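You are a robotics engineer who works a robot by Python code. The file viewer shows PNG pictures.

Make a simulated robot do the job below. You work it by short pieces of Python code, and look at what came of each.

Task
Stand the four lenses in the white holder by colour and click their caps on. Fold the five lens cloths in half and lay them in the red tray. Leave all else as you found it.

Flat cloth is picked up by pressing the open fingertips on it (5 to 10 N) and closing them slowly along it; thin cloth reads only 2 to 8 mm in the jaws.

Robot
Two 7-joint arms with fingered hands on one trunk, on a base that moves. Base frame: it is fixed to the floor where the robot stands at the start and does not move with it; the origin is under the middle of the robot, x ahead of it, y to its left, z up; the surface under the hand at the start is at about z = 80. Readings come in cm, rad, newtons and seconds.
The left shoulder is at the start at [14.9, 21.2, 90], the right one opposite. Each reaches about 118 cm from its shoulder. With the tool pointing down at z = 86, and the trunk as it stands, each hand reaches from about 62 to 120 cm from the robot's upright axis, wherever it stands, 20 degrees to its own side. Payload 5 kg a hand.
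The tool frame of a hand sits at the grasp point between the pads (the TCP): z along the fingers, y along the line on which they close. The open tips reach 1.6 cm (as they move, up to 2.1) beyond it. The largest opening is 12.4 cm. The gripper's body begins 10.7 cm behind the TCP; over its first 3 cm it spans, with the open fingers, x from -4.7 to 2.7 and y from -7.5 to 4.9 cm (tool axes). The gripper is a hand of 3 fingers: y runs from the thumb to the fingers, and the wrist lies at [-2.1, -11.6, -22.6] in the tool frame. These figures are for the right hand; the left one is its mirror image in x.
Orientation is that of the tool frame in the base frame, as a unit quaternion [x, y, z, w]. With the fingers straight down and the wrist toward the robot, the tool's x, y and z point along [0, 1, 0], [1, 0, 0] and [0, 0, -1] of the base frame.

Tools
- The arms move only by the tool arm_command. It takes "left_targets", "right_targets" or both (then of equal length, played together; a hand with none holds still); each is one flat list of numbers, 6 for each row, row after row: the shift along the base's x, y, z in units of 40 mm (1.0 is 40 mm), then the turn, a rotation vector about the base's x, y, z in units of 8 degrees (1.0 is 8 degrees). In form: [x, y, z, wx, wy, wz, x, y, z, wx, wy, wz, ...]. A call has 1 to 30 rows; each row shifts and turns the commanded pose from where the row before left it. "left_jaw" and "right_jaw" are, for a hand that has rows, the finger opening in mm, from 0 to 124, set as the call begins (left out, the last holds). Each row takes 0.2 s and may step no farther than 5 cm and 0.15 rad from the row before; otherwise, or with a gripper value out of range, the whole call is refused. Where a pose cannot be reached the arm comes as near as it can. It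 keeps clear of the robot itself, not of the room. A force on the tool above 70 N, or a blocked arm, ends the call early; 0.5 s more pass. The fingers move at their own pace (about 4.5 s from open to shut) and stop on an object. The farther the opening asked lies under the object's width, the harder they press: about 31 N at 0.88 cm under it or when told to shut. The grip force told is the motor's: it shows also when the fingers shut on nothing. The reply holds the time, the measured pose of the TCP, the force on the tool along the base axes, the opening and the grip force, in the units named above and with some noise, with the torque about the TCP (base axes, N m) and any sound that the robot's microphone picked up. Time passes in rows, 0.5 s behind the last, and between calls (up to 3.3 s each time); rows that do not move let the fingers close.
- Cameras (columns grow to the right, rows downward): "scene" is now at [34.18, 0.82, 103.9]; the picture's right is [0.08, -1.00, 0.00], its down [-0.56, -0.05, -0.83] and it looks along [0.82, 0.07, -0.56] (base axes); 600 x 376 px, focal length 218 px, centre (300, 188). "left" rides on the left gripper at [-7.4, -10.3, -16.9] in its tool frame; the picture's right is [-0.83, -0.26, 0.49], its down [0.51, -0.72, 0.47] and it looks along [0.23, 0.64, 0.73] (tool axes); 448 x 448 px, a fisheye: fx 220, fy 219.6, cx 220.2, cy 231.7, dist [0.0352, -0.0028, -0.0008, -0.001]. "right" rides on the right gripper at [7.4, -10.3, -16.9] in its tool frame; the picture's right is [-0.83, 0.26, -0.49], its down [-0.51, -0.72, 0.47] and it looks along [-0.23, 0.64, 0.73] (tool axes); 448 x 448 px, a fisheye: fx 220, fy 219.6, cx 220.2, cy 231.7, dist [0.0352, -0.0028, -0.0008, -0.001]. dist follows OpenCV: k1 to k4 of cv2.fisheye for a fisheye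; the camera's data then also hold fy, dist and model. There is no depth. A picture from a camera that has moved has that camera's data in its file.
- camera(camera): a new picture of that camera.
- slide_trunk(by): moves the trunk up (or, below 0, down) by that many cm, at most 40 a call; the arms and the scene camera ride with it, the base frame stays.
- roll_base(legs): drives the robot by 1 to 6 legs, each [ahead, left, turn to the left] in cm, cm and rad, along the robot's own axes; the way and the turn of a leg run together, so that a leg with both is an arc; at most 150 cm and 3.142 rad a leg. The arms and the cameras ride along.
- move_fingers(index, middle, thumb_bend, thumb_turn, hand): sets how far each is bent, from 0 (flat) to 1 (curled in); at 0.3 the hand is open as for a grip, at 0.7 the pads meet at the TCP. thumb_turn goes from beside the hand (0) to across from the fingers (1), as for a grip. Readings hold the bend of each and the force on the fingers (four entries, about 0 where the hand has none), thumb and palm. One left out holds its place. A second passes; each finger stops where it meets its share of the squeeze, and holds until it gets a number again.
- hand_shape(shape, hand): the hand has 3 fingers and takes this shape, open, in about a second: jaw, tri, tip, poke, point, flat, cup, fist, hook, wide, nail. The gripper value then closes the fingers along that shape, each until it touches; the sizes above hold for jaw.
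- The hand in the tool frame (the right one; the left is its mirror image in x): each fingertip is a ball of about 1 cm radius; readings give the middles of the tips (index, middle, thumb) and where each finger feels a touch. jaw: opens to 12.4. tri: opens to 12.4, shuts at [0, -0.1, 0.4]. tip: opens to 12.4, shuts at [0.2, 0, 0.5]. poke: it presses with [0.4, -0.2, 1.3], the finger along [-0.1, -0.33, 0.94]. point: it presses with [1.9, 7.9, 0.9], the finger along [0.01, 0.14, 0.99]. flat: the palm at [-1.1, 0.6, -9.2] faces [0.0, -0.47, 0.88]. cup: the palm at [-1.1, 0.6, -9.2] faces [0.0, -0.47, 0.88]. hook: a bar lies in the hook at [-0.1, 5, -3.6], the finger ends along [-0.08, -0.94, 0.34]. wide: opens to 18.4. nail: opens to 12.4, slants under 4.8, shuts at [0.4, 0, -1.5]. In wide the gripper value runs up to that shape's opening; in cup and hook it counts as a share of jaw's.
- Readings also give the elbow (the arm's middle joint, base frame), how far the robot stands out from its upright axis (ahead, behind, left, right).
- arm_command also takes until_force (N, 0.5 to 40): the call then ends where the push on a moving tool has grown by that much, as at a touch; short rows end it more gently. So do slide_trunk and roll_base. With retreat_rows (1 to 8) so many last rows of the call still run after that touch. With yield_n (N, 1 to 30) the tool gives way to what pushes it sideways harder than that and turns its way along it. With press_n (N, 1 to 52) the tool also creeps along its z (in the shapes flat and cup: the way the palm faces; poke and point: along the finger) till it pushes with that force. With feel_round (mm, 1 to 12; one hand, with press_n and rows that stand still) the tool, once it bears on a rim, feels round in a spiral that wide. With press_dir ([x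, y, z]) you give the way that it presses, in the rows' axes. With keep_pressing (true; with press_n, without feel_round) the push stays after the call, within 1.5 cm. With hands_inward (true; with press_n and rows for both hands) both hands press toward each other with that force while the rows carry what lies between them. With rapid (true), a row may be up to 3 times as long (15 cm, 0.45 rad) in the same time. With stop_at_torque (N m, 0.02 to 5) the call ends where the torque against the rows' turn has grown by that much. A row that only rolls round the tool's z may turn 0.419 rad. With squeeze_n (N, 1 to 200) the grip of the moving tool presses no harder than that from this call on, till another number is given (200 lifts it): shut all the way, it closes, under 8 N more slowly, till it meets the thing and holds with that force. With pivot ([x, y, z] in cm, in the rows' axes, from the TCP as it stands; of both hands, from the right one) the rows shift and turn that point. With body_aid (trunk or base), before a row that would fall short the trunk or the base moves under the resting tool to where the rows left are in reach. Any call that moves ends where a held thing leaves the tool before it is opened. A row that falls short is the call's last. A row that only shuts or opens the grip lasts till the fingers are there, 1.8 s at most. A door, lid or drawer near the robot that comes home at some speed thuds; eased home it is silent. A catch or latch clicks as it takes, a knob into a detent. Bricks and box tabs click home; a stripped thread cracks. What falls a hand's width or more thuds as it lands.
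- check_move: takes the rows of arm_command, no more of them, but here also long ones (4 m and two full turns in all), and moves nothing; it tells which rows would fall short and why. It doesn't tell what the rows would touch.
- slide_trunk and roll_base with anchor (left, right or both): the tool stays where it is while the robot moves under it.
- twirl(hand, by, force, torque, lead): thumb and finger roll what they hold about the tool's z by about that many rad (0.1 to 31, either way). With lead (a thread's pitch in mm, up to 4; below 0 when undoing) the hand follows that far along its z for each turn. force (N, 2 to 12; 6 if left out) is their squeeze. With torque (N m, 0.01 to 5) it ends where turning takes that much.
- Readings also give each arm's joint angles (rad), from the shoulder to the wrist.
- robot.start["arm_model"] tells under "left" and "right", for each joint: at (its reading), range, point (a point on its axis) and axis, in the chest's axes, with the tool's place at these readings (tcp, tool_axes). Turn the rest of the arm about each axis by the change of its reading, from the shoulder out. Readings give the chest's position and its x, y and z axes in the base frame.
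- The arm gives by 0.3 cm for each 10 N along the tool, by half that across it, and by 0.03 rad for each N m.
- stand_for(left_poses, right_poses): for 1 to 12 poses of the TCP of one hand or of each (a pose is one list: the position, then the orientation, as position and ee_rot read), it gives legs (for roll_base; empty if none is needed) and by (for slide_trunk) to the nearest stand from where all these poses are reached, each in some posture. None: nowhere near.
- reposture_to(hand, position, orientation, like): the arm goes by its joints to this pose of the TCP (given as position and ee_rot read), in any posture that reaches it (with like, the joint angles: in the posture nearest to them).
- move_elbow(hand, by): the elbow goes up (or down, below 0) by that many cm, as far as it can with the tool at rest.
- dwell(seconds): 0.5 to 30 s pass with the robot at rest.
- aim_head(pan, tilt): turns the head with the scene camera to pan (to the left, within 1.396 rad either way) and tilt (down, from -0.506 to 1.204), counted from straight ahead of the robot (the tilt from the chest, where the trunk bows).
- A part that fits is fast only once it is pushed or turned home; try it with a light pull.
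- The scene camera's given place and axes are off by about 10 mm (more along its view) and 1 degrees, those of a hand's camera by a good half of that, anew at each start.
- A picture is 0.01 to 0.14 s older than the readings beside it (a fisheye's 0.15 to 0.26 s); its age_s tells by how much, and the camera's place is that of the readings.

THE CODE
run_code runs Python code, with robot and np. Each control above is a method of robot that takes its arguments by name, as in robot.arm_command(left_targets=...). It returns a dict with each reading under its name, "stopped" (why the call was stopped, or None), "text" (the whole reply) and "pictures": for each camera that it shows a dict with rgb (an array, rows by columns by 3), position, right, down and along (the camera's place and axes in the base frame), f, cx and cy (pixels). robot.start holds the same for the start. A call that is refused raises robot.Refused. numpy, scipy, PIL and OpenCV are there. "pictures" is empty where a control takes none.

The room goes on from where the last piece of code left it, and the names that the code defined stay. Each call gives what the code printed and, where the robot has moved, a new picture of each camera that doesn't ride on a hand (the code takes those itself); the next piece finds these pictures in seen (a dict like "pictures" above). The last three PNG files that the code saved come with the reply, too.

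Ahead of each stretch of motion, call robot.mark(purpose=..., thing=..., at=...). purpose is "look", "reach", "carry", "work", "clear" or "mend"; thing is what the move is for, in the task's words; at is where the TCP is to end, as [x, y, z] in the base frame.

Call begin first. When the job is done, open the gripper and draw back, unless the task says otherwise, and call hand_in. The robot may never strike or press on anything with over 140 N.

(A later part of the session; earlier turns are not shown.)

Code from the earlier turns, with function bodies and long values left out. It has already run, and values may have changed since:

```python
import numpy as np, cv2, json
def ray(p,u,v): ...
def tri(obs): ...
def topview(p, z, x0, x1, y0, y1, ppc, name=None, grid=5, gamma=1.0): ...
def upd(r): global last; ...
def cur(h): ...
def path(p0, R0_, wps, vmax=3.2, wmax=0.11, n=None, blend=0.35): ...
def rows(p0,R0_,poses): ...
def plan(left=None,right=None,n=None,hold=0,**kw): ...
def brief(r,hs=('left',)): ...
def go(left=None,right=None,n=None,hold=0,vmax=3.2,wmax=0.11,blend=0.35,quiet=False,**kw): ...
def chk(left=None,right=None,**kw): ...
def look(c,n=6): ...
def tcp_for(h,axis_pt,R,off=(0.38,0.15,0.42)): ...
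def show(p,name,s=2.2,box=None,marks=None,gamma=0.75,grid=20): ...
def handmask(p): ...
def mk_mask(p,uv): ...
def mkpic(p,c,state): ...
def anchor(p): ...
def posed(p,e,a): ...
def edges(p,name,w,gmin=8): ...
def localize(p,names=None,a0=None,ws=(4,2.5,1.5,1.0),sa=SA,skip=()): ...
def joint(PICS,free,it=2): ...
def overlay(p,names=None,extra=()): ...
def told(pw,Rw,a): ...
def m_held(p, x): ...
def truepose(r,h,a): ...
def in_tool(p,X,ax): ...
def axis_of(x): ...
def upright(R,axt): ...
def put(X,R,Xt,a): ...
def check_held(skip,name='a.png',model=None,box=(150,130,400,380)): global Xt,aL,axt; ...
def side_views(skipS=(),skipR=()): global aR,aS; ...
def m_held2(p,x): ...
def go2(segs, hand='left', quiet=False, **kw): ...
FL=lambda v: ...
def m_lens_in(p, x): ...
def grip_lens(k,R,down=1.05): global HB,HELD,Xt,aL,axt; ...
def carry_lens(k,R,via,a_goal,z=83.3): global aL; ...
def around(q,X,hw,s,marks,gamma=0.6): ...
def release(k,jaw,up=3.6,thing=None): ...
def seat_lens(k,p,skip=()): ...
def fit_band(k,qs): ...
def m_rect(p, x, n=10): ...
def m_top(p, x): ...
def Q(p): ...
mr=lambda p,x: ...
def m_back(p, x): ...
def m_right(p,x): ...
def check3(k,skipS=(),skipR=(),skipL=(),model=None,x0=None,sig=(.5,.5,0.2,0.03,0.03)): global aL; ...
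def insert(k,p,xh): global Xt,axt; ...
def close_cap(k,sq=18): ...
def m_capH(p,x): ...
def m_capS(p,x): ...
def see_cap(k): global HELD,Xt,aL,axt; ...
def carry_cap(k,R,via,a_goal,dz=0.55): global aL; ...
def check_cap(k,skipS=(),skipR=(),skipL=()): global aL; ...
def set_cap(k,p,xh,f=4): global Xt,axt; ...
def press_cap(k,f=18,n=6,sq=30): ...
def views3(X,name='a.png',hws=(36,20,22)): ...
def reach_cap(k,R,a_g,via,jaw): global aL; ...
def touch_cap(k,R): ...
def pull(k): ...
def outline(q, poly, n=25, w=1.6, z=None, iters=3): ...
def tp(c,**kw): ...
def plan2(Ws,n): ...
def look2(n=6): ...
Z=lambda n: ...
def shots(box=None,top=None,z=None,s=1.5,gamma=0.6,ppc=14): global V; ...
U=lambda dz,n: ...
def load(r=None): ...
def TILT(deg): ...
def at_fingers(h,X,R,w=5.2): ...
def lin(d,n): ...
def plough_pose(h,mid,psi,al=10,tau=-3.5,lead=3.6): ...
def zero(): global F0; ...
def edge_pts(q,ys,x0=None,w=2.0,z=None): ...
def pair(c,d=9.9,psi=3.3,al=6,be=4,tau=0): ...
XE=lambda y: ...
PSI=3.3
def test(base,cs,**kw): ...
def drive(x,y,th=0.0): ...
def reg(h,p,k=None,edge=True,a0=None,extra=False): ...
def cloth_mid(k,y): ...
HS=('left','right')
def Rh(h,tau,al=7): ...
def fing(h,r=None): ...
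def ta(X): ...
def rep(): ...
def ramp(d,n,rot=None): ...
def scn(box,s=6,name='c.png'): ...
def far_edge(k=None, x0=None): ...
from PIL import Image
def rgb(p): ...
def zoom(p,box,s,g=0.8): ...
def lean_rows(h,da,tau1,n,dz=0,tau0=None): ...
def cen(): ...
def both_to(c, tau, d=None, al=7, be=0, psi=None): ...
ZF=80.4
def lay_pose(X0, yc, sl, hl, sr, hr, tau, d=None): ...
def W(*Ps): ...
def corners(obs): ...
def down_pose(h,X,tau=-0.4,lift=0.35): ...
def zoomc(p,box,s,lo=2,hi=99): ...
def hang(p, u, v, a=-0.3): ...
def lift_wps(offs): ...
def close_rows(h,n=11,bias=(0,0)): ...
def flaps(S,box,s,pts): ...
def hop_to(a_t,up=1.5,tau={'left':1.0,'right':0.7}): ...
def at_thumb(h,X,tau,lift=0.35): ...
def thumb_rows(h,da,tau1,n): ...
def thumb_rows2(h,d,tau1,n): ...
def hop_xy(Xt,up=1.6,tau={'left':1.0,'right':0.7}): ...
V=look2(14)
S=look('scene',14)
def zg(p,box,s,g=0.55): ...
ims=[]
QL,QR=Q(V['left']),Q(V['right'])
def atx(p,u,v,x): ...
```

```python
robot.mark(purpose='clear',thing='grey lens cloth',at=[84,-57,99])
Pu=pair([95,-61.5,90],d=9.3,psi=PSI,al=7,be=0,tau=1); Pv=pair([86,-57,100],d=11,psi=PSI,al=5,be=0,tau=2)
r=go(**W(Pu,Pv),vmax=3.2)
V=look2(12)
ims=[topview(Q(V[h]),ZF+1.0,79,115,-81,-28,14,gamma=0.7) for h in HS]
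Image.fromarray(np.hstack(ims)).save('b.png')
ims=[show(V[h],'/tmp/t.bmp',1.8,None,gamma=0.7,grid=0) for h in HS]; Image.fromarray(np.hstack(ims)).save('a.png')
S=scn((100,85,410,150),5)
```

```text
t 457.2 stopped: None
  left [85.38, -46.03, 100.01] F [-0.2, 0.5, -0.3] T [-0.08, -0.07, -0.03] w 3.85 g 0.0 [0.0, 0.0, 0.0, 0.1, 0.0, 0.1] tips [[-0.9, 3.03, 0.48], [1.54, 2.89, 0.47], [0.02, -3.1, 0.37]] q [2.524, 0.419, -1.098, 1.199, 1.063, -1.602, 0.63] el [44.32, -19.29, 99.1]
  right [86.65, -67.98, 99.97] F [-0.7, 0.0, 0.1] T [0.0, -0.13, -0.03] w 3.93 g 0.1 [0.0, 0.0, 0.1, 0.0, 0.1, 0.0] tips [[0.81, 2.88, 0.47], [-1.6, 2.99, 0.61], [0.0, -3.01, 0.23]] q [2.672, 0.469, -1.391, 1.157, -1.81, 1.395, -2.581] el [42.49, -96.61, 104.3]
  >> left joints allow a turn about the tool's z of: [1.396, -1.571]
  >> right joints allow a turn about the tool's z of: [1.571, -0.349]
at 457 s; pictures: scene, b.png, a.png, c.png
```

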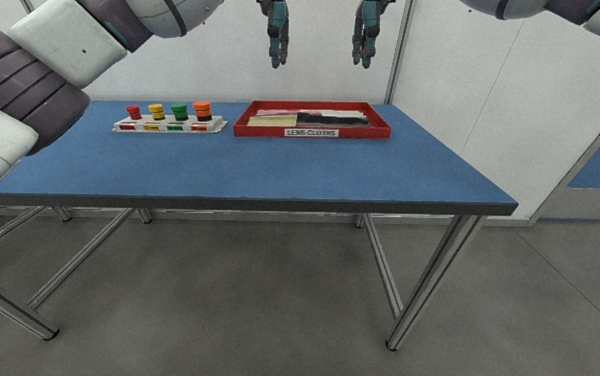

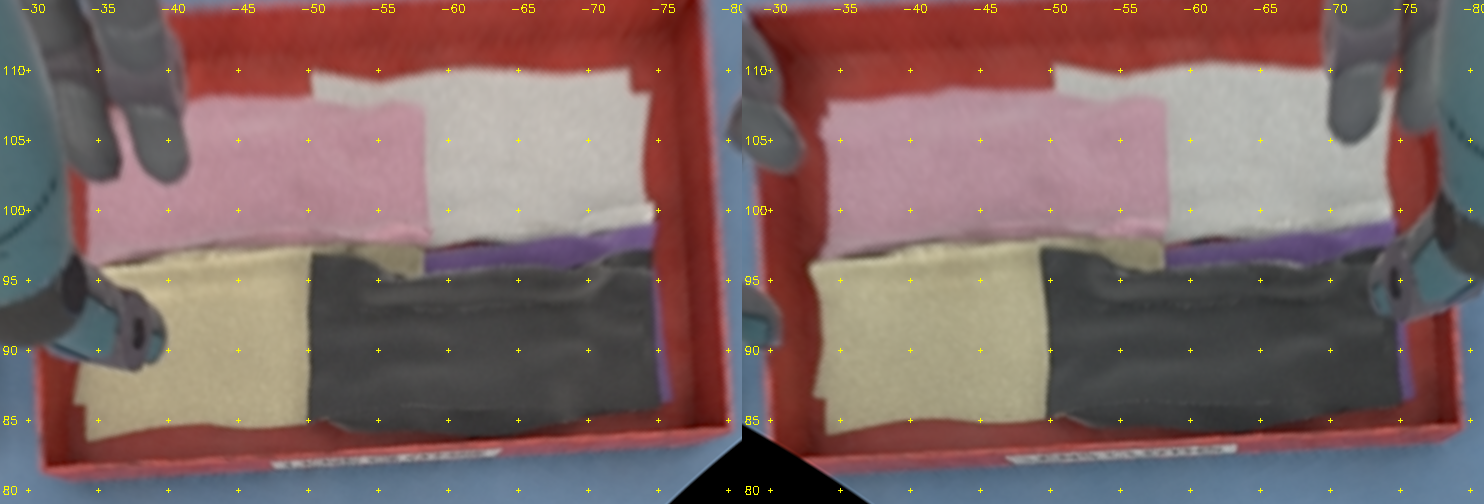

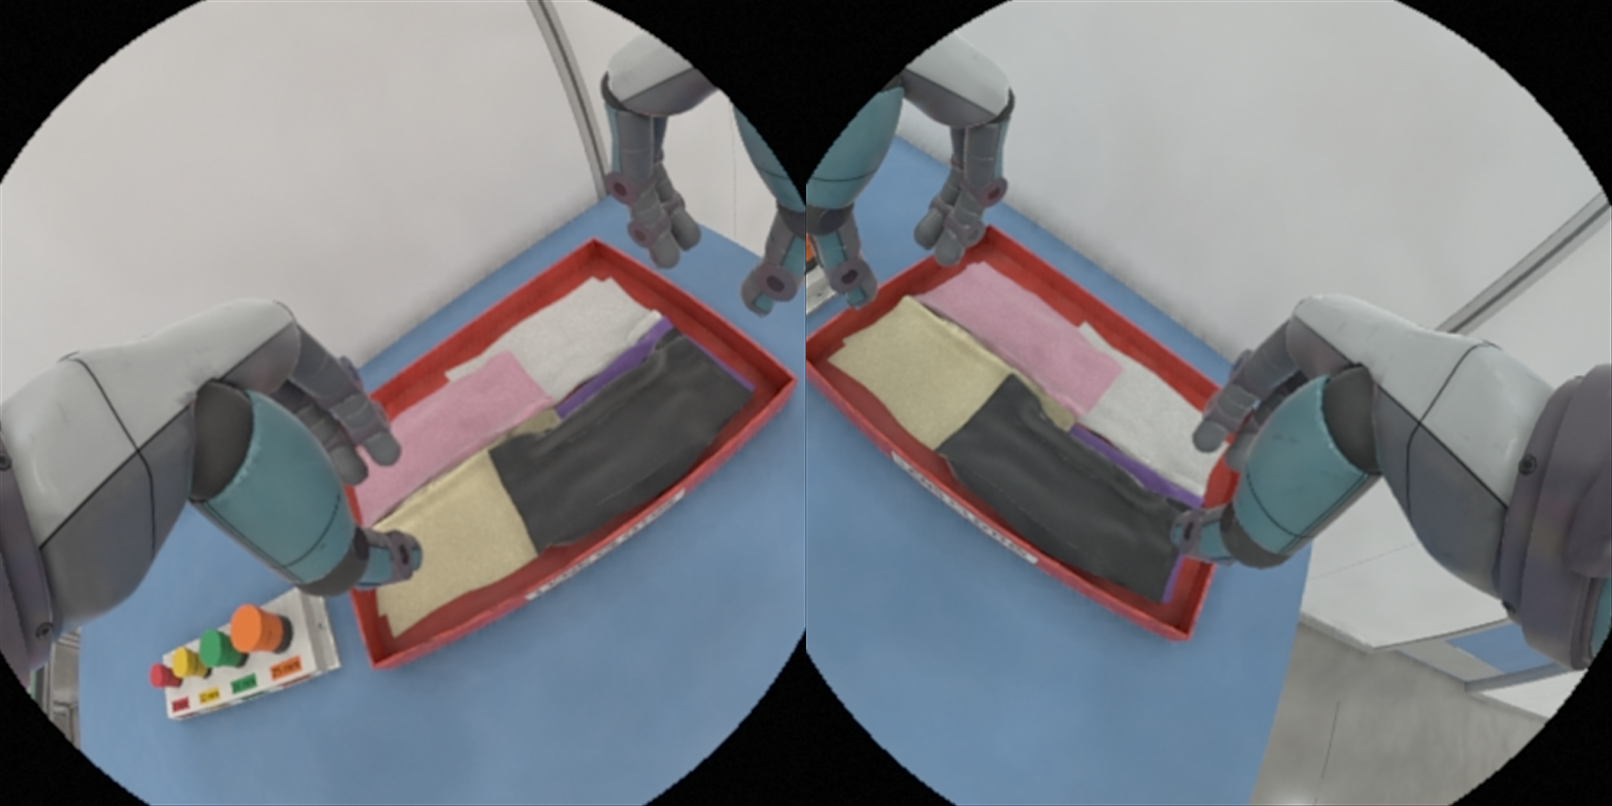

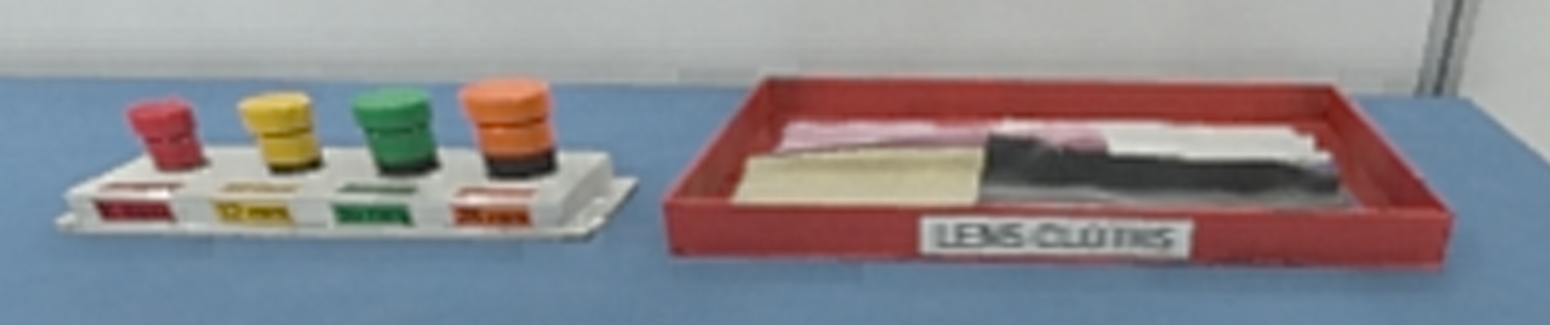

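```python
robot.mark(purpose='clear',thing='lens cloths',at=[64,-57,102])
Pv=pair([64,-57,102],d=15,psi=0,al=2,be=0,tau=4)
chk(**W(Pv),vmax=3.2)
r=go(**W(Pv),vmax=3.2,left_jaw=100,right_jaw=100)
S=scn((100,85,410,150),5); shots()
```

```text
9 rows: every row is in reach
left fingertips at the last pose, as now bent (base frame): [[67.0, -42.9, 101.7], [67.0, -40.6, 101.7], [61.0, -41.9, 101.4]]
right fingertips at the last pose, as now bent (base frame): [[66.9, -71.1, 101.7], [67.1, -73.5, 101.7], [60.9, -72.1, 101.5]]
t 459.5 stopped: None
  left [64.02, -41.97, 101.93] F [0.3, 0.8, -0.4] T [-0.13, 0.01, -0.08] w 10.19 g 0.1 [0.0, 0.0, 0.0, 0.1, 0.1, 0.0] tips [[-0.97, 6.02, 0.46], [1.63, 5.91, 0.41], [-0.06, -6.16, 0.44]] q [2.522, 0.731, -1.009, 1.859, 1.232, -1.815, 0.937] el [37.01, -6.21, 98.0]
  right [64.01, -71.97, 101.96] F [0.0, 0.1, -0.5] T [0.0, -0.04, -0.03] w 9.88 g 0.1 [0.0, 0.0, 0.0, 0.0, 0.0, 0.0] tips [[0.87, 6.0, 0.47], [-1.67, 5.9, 0.57], [0.06, -6.06, 0.28]] q [2.714, 0.799, -1.267, 1.864, -1.794, 1.662, -2.15] el [33.92, -110.09, 103.5]
  >> left joints allow a turn about the tool's z of: [2.618, -0.873]
  >> right joints allow a turn about the tool's z of: [0.873, -0.698]
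at 460 s; pictures: scene, c.png, a.png
```

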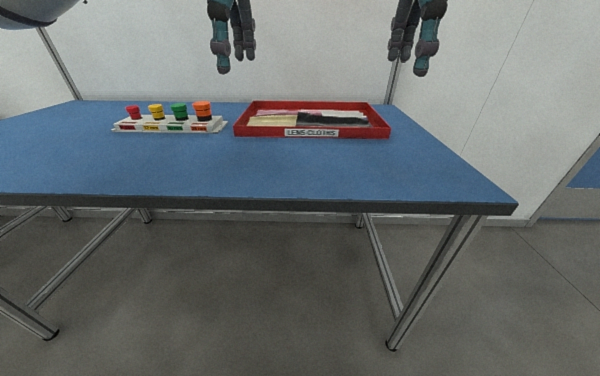

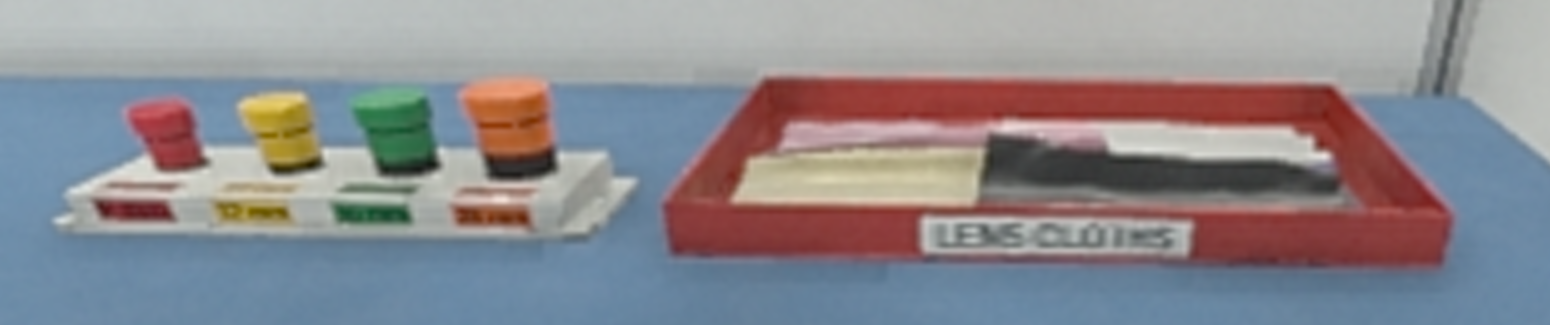

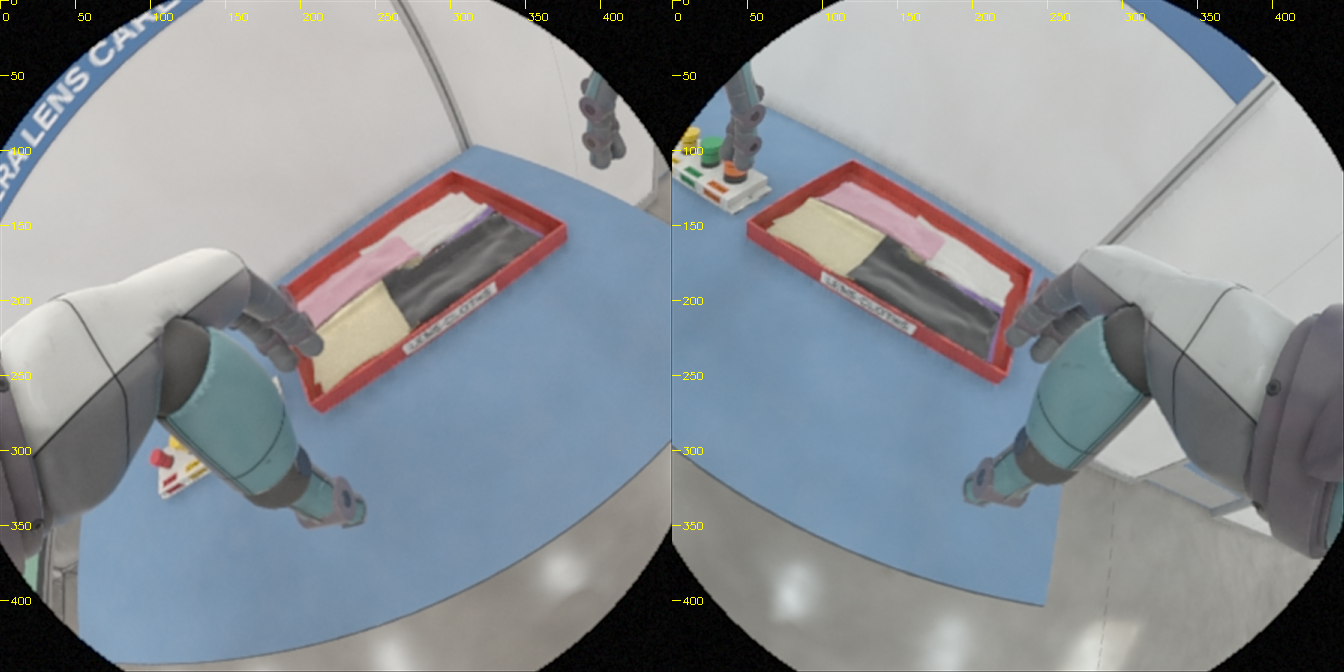

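Request:
hand_in()

```text
Handed in.
```

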